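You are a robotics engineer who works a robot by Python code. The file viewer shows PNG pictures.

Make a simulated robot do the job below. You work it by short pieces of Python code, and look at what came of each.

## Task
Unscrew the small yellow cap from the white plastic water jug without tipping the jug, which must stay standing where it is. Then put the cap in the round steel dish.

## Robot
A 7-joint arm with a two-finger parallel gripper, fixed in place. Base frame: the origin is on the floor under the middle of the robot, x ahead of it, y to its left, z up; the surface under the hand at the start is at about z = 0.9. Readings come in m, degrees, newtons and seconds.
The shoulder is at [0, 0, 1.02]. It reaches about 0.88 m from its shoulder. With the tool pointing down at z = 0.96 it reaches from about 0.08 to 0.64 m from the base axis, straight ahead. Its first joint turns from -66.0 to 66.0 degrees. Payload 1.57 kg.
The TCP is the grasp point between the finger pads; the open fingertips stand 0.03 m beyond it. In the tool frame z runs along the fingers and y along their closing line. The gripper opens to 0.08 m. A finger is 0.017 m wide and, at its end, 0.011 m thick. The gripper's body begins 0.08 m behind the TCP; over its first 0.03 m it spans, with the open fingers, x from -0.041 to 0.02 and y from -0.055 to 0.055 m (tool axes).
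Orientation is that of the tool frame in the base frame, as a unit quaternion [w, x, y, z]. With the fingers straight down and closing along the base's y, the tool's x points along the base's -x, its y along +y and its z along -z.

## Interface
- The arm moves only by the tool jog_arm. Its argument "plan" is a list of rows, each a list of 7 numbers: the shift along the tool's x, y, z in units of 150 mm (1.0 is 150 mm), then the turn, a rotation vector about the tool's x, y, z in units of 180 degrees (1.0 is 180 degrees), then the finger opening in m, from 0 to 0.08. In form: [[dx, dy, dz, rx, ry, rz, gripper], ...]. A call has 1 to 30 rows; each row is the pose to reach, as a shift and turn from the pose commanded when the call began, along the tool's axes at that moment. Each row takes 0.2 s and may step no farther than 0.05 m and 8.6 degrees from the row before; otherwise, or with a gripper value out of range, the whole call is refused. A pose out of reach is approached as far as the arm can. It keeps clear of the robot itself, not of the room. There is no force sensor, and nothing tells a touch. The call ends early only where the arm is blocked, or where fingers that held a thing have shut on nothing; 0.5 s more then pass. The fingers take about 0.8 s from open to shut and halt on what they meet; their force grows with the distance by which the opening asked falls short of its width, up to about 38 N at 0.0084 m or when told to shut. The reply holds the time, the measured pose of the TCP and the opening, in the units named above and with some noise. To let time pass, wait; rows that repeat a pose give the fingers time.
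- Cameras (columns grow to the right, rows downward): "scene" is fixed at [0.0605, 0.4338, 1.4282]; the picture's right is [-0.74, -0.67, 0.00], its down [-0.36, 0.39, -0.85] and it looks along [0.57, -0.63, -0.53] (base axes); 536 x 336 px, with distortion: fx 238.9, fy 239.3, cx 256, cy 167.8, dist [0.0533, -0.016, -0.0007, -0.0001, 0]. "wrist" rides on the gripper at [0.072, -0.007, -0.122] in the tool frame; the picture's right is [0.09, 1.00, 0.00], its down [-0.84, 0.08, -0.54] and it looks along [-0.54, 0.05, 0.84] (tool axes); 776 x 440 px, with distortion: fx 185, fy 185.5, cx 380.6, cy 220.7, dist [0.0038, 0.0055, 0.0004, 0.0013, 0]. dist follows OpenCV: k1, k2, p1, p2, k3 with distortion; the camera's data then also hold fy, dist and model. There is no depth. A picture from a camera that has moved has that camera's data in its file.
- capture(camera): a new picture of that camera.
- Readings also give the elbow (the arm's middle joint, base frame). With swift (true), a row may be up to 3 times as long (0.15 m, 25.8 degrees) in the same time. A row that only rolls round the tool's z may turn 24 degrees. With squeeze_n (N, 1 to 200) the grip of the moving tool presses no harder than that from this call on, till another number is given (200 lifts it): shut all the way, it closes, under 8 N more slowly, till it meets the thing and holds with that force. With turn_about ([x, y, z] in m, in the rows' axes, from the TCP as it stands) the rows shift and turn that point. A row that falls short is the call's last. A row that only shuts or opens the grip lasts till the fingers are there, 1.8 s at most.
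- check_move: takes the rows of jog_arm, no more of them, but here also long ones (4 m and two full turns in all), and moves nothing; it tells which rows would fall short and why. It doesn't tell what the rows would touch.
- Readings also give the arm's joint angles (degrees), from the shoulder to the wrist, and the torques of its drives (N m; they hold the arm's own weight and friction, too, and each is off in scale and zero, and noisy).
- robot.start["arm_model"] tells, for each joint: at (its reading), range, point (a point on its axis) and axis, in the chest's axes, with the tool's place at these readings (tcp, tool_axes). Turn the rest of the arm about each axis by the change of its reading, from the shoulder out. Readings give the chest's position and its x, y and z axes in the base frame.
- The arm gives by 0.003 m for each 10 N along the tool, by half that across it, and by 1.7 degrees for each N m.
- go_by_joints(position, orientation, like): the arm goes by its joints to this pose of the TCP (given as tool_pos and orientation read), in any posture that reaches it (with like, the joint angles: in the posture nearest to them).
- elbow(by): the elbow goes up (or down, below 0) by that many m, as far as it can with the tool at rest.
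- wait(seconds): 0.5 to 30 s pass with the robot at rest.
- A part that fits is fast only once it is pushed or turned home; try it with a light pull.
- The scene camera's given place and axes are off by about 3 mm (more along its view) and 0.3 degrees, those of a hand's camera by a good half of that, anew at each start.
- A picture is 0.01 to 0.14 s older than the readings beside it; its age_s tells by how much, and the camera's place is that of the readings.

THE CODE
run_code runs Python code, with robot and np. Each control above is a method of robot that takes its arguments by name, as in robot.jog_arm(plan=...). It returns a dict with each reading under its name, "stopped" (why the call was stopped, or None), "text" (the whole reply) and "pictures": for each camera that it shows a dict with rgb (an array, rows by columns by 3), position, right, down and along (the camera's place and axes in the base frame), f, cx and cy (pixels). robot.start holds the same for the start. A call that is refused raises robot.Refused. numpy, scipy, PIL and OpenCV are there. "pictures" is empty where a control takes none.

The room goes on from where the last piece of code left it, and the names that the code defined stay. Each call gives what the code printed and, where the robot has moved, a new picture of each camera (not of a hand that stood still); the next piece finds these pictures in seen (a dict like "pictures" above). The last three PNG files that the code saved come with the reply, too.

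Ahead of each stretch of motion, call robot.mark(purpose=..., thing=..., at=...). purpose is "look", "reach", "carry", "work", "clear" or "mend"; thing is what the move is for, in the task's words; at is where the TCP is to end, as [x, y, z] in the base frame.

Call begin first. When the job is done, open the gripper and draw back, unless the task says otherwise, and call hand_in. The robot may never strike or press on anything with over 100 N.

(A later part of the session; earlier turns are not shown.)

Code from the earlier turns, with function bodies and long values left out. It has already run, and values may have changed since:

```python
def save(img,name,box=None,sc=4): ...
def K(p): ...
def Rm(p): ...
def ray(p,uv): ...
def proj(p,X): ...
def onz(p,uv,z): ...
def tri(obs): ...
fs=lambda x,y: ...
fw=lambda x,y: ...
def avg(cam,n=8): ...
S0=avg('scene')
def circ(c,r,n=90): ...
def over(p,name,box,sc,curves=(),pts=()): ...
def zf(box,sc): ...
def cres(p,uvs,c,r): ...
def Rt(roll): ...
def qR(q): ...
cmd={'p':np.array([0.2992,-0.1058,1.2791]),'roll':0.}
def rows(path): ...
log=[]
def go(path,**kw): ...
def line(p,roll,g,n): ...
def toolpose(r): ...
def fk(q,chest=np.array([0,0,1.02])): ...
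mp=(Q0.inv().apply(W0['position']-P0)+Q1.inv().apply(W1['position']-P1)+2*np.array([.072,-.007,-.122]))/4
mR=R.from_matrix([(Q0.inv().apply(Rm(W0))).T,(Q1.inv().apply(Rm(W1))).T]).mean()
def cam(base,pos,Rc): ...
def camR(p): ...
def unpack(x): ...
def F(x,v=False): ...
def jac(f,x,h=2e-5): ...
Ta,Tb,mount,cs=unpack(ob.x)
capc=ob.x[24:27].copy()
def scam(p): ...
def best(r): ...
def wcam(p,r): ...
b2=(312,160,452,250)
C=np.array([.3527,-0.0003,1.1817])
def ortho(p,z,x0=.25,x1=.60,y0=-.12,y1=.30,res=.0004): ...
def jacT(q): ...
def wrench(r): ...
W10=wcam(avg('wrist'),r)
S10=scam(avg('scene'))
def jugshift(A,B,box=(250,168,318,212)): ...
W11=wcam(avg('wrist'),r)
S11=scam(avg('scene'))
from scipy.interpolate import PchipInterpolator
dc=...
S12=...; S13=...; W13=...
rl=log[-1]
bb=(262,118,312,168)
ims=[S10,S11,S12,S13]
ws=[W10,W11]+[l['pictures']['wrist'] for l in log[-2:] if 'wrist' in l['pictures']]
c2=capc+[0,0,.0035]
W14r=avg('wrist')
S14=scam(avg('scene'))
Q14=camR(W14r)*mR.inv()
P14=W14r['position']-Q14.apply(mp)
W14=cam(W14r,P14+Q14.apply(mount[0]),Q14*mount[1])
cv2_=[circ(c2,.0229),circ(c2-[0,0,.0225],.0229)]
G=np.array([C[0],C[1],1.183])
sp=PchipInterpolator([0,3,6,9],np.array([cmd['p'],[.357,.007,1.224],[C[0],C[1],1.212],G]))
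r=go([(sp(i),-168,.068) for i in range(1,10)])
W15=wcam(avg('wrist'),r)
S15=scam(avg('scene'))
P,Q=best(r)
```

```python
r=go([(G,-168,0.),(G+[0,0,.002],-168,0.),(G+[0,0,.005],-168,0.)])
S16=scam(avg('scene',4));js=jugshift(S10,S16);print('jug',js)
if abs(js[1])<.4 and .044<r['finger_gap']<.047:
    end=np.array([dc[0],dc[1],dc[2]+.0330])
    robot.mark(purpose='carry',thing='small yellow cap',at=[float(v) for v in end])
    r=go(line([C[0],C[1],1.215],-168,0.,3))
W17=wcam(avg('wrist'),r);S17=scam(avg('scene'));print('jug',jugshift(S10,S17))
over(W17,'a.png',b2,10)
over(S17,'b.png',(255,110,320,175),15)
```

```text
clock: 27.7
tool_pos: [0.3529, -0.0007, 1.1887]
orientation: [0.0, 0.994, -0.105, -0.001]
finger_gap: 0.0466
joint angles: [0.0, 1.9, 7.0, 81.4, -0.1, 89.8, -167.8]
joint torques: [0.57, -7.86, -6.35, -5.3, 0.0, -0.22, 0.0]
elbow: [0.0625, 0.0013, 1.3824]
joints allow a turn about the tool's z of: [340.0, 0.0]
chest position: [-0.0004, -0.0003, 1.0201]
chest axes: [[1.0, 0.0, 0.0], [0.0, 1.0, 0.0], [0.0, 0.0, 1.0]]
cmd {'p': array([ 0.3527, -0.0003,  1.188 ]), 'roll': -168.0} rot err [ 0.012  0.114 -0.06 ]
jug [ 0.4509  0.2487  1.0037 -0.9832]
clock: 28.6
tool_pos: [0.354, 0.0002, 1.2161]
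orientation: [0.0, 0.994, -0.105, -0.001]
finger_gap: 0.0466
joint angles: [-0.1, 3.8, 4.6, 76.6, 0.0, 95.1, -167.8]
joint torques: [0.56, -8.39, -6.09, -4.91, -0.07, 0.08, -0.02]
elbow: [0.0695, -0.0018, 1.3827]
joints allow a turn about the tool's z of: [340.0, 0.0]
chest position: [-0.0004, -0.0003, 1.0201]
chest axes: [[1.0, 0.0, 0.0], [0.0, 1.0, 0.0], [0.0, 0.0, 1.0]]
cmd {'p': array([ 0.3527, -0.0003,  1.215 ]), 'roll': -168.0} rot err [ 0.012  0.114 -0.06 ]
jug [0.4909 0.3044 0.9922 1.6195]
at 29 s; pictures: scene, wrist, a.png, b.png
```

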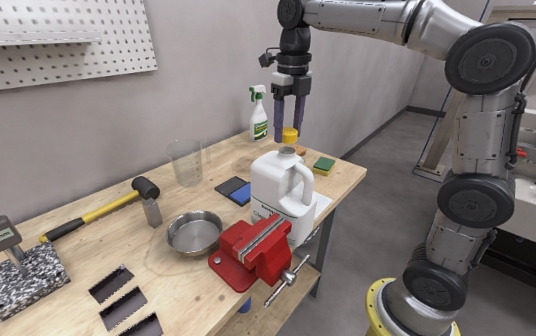

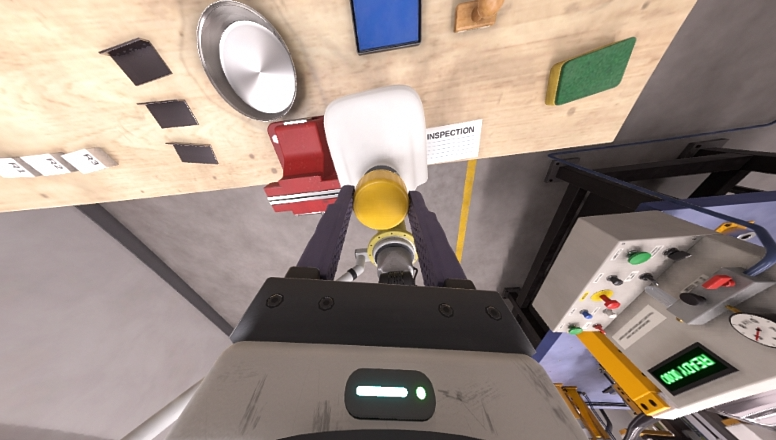

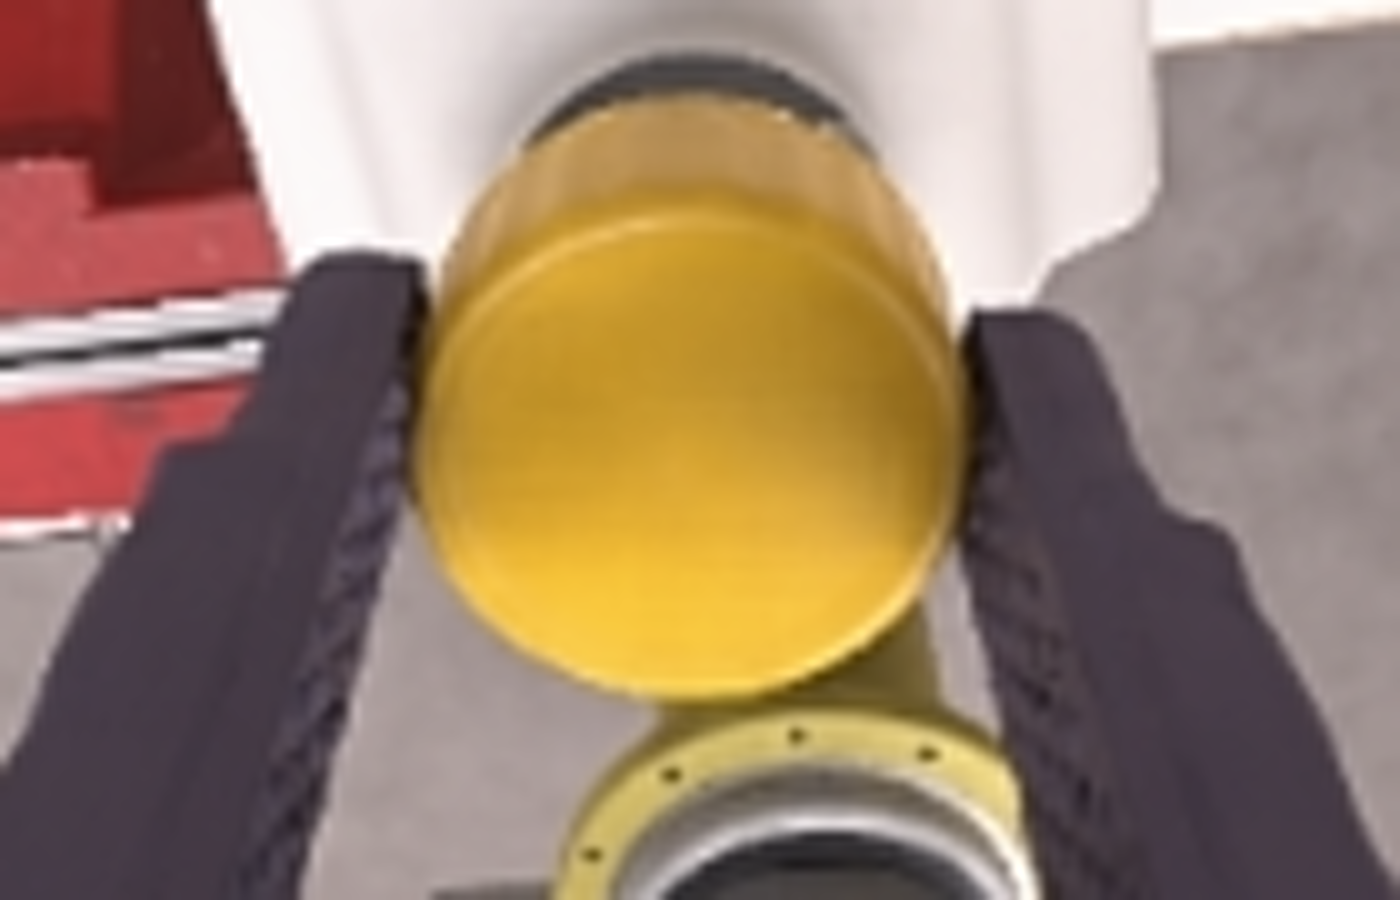

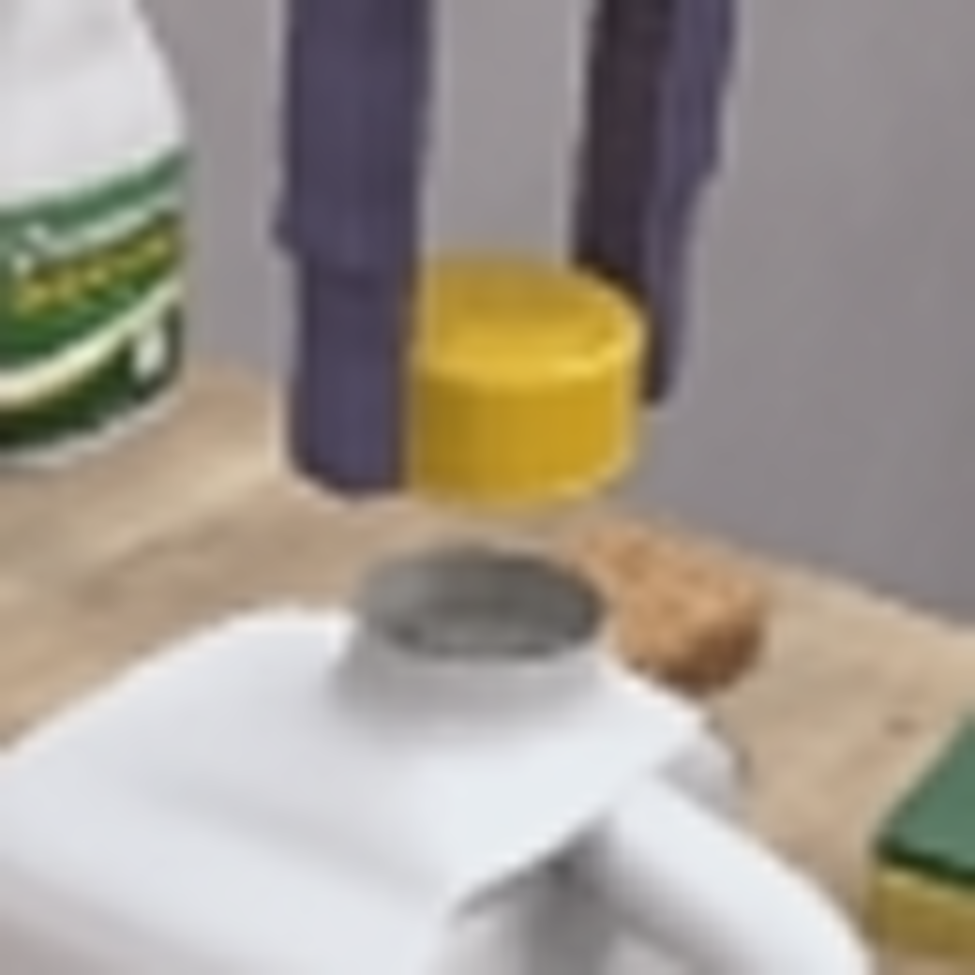

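```python
kt=[0,2,5,8,12,15,18]
kp=np.array([cmd['p'],[.372,.035,1.217],[.43,.125,1.2],[.48,.19,1.13],[end[0],end[1],1.015],[end[0],end[1],.96],end])
sp=PchipInterpolator(kt,kp)
r=go([(sp(i),-168,0.) for i in range(1,19)]);print(best(r)[0])
W18=wcam(avg('wrist'),r);S18=scam(avg('scene'))
print('jug',jugshift(S17,S18))
cvd=[circ(np.r_[best(r)[0][:2],dc[2]],.0229)]
over(S18,'a.png',(155,190,240,265),12,cvd)
over(W18,'b.png',(262,80,502,290),5,cvd+[circ(dc,.063)])
```

```text
clock: 32.4
tool_pos: [0.4935, 0.2045, 0.9444]
orientation: [0.0, 0.994, -0.105, 0.0]
finger_gap: 0.0466
joint angles: [-22.4, 33.1, 17.5, 65.8, 0.0, 63.7, -145.5]
joint torques: [0.61, -13.59, -7.38, -3.83, -0.09, -0.07, 0.05]
elbow: [0.2412, 0.0993, 1.2684]
joints allow a turn about the tool's z of: [310.0, -20.0]
chest position: [-0.0005, -0.0003, 1.0201]
chest axes: [[1.0, 0.0, 0.0001], [0.0, 1.0, 0.0], [-0.0001, 0.0, 1.0]]
cmd {'p': array([0.493 , 0.2036, 0.9441]), 'roll': -168.0} rot err [-0.   -0.   -0.06]
[0.4937 0.2041 0.9449]
jug [ 0.0223 -0.0425  0.9204 22.1598]
at 32 s; pictures: scene, wrist, a.png, b.png
```

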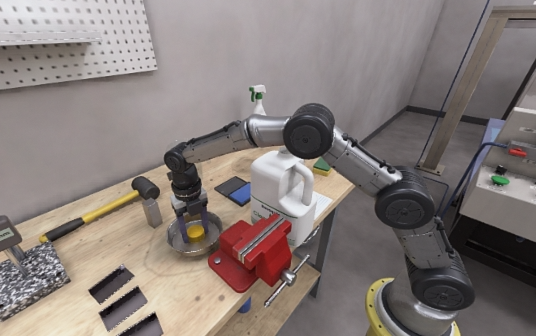

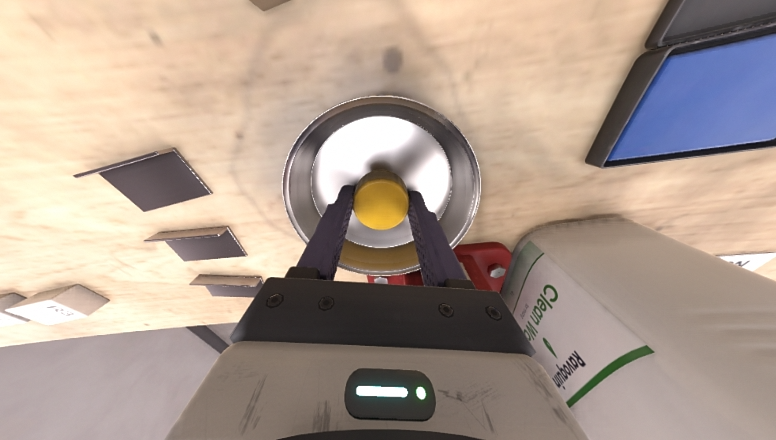

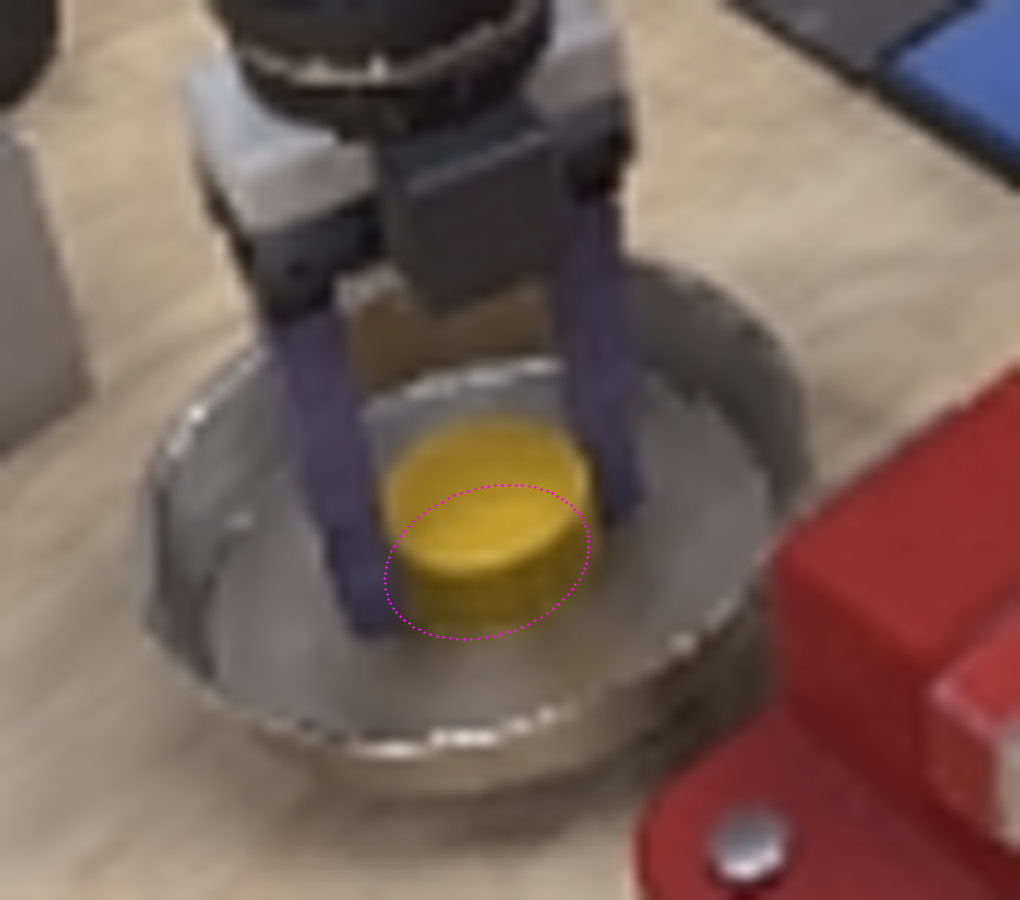

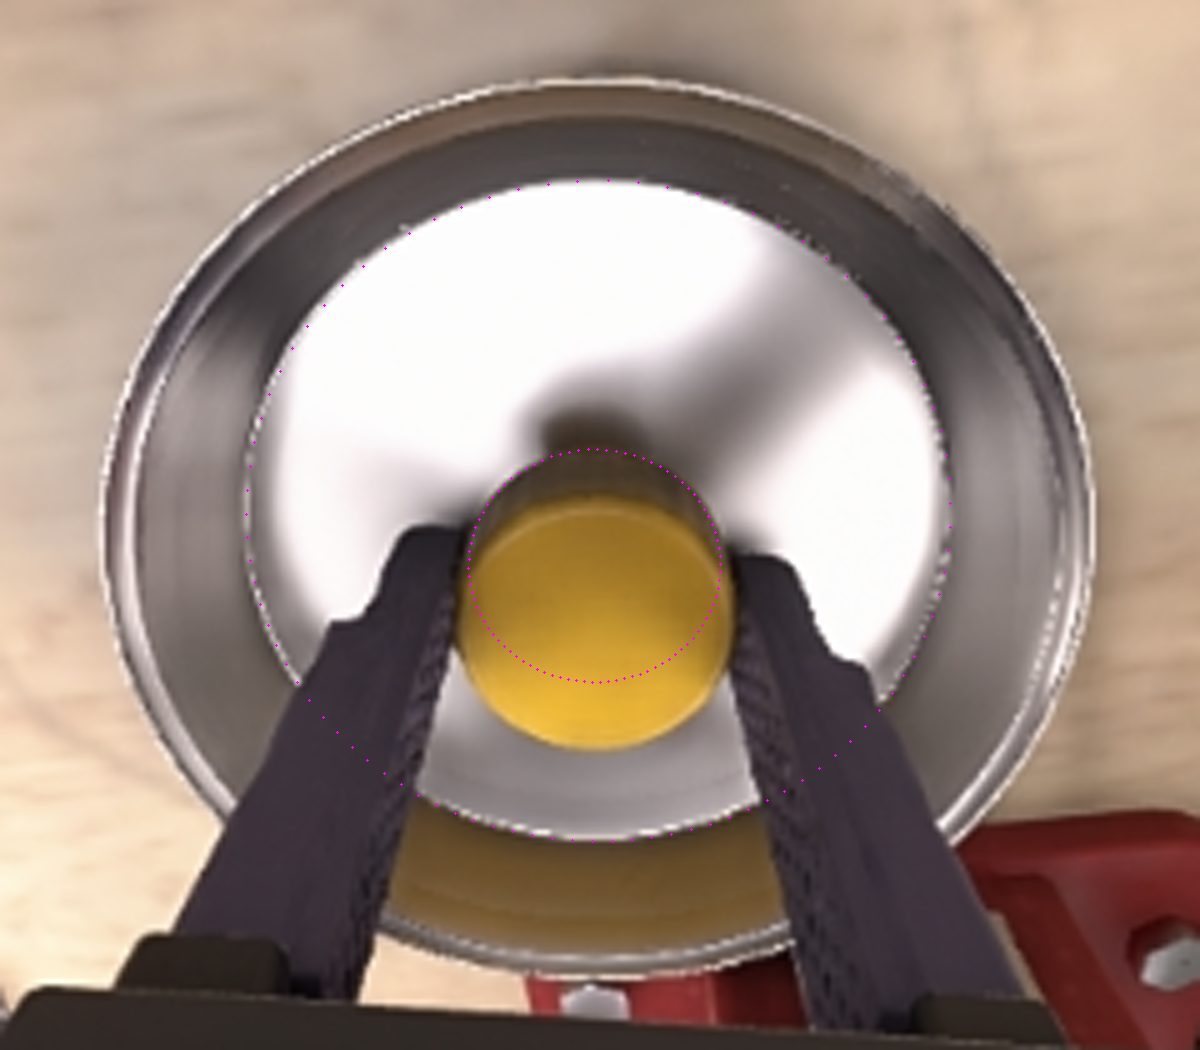

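```python
up=np.array([.485,.2,1.11])
robot.mark(purpose='clear',thing='small yellow cap',at=[float(v) for v in up])
path=[(end,-168,.062)]+[(end+(up-end)*t,-168,g) for t,g in[(.08,.07),(.25,.08),(.48,.08),(.7,.08),(.88,.08),(1,.08)]]
r=go(path)
W19=wcam(avg('wrist'),r);S19=scam(avg('scene'))
print('jug',jugshift(S0,S19))
save(np.hstack([p['rgb'][75:320,120:375] for p in(S0,S19)]),'a.png',None,3.5)
```

```text
clock: 34.5
tool_pos: [0.4857, 0.2012, 1.1107]
orientation: [0.0, 0.994, -0.105, -0.001]
finger_gap: 0.0799
joint angles: [-22.4, 33.0, 4.9, 52.2, 0.1, 90.0, -145.4]
joint torques: [0.91, -16.42, -7.9, -4.21, -0.05, 0.02, -0.03]
elbow: [0.2173, 0.0894, 1.3029]
joints allow a turn about the tool's z of: [310.0, -20.0]
chest position: [-0.0004, -0.0003, 1.0201]
chest axes: [[1.0, 0.0, 0.0], [0.0, 1.0, 0.0], [0.0, 0.0, 1.0]]
cmd {'p': array([0.485, 0.2  , 1.11 ]), 'roll': -168.0} rot err [ 0.012  0.114 -0.06 ]
jug [ 0.831   0.1986  0.8955 21.9354]
at 35 s; pictures: scene, wrist, a.png
```

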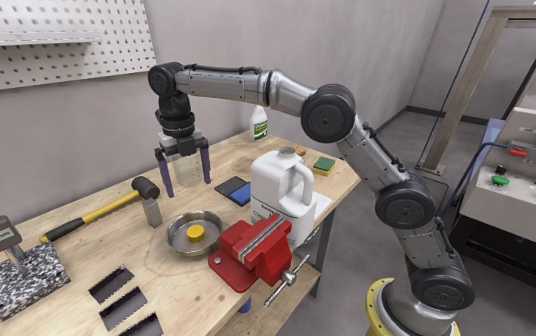

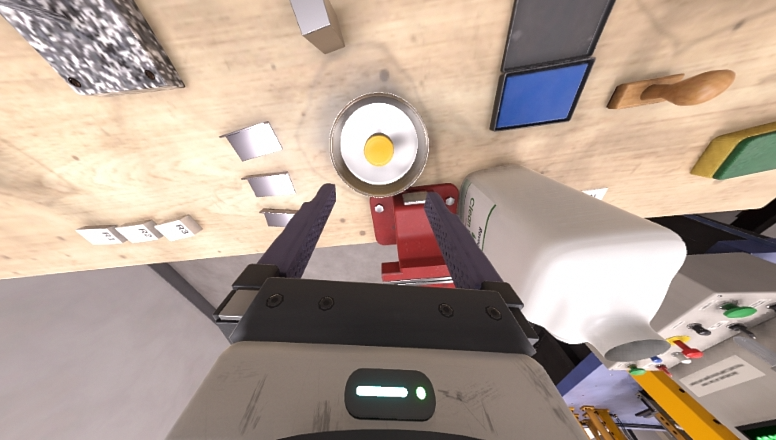

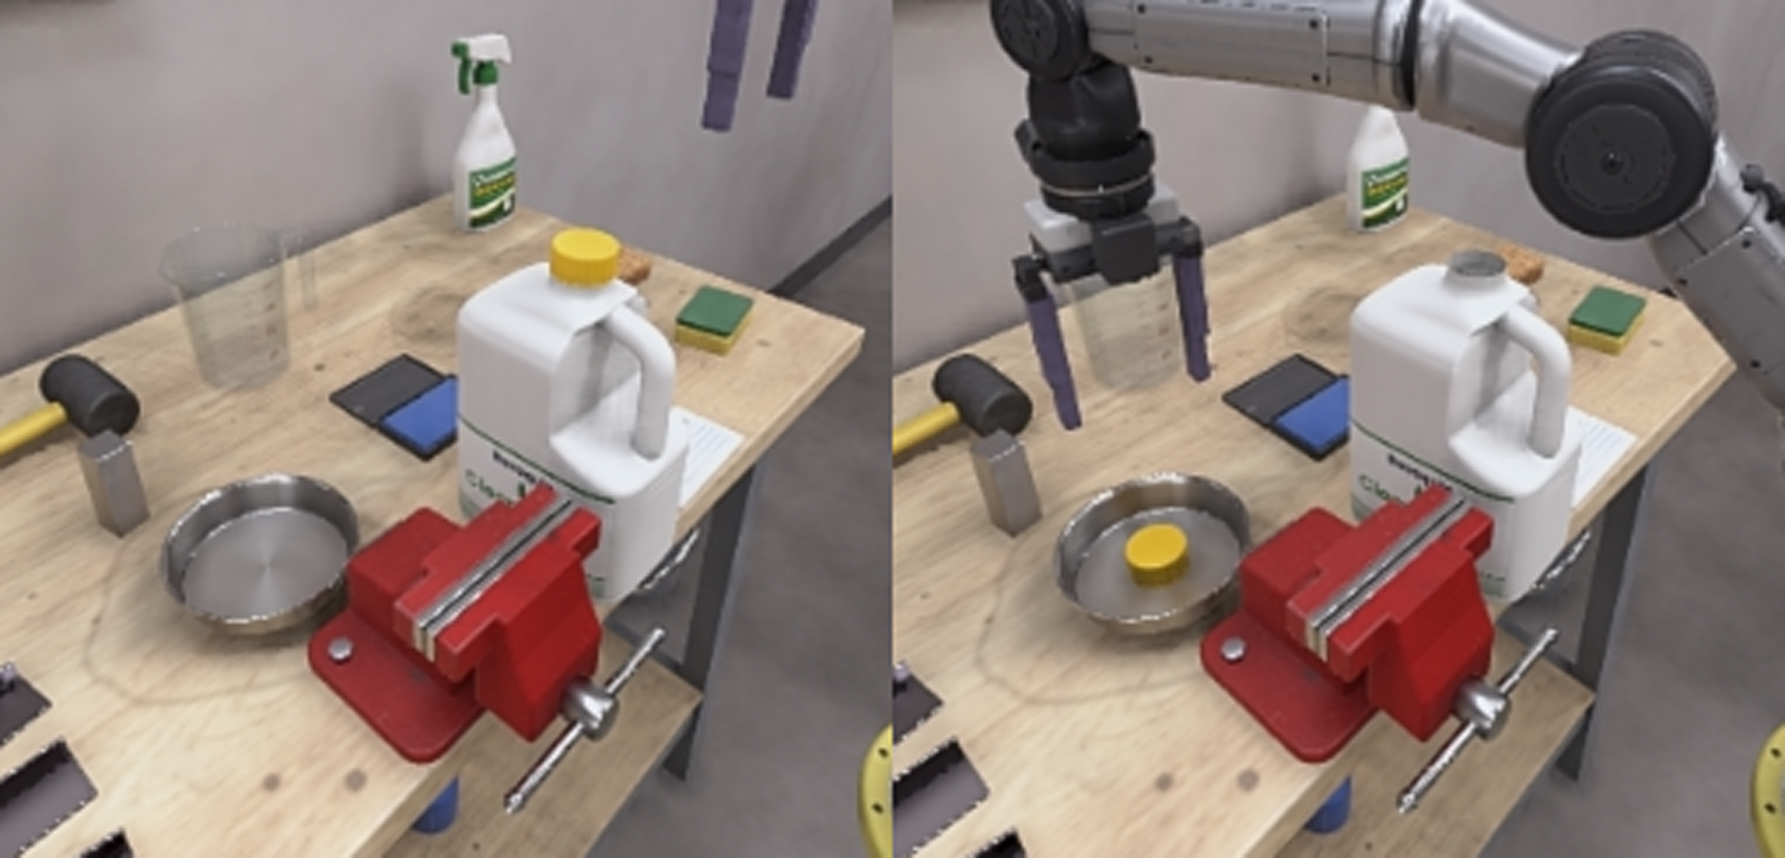

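Request:
hand_in()

```text
Handed in.
```

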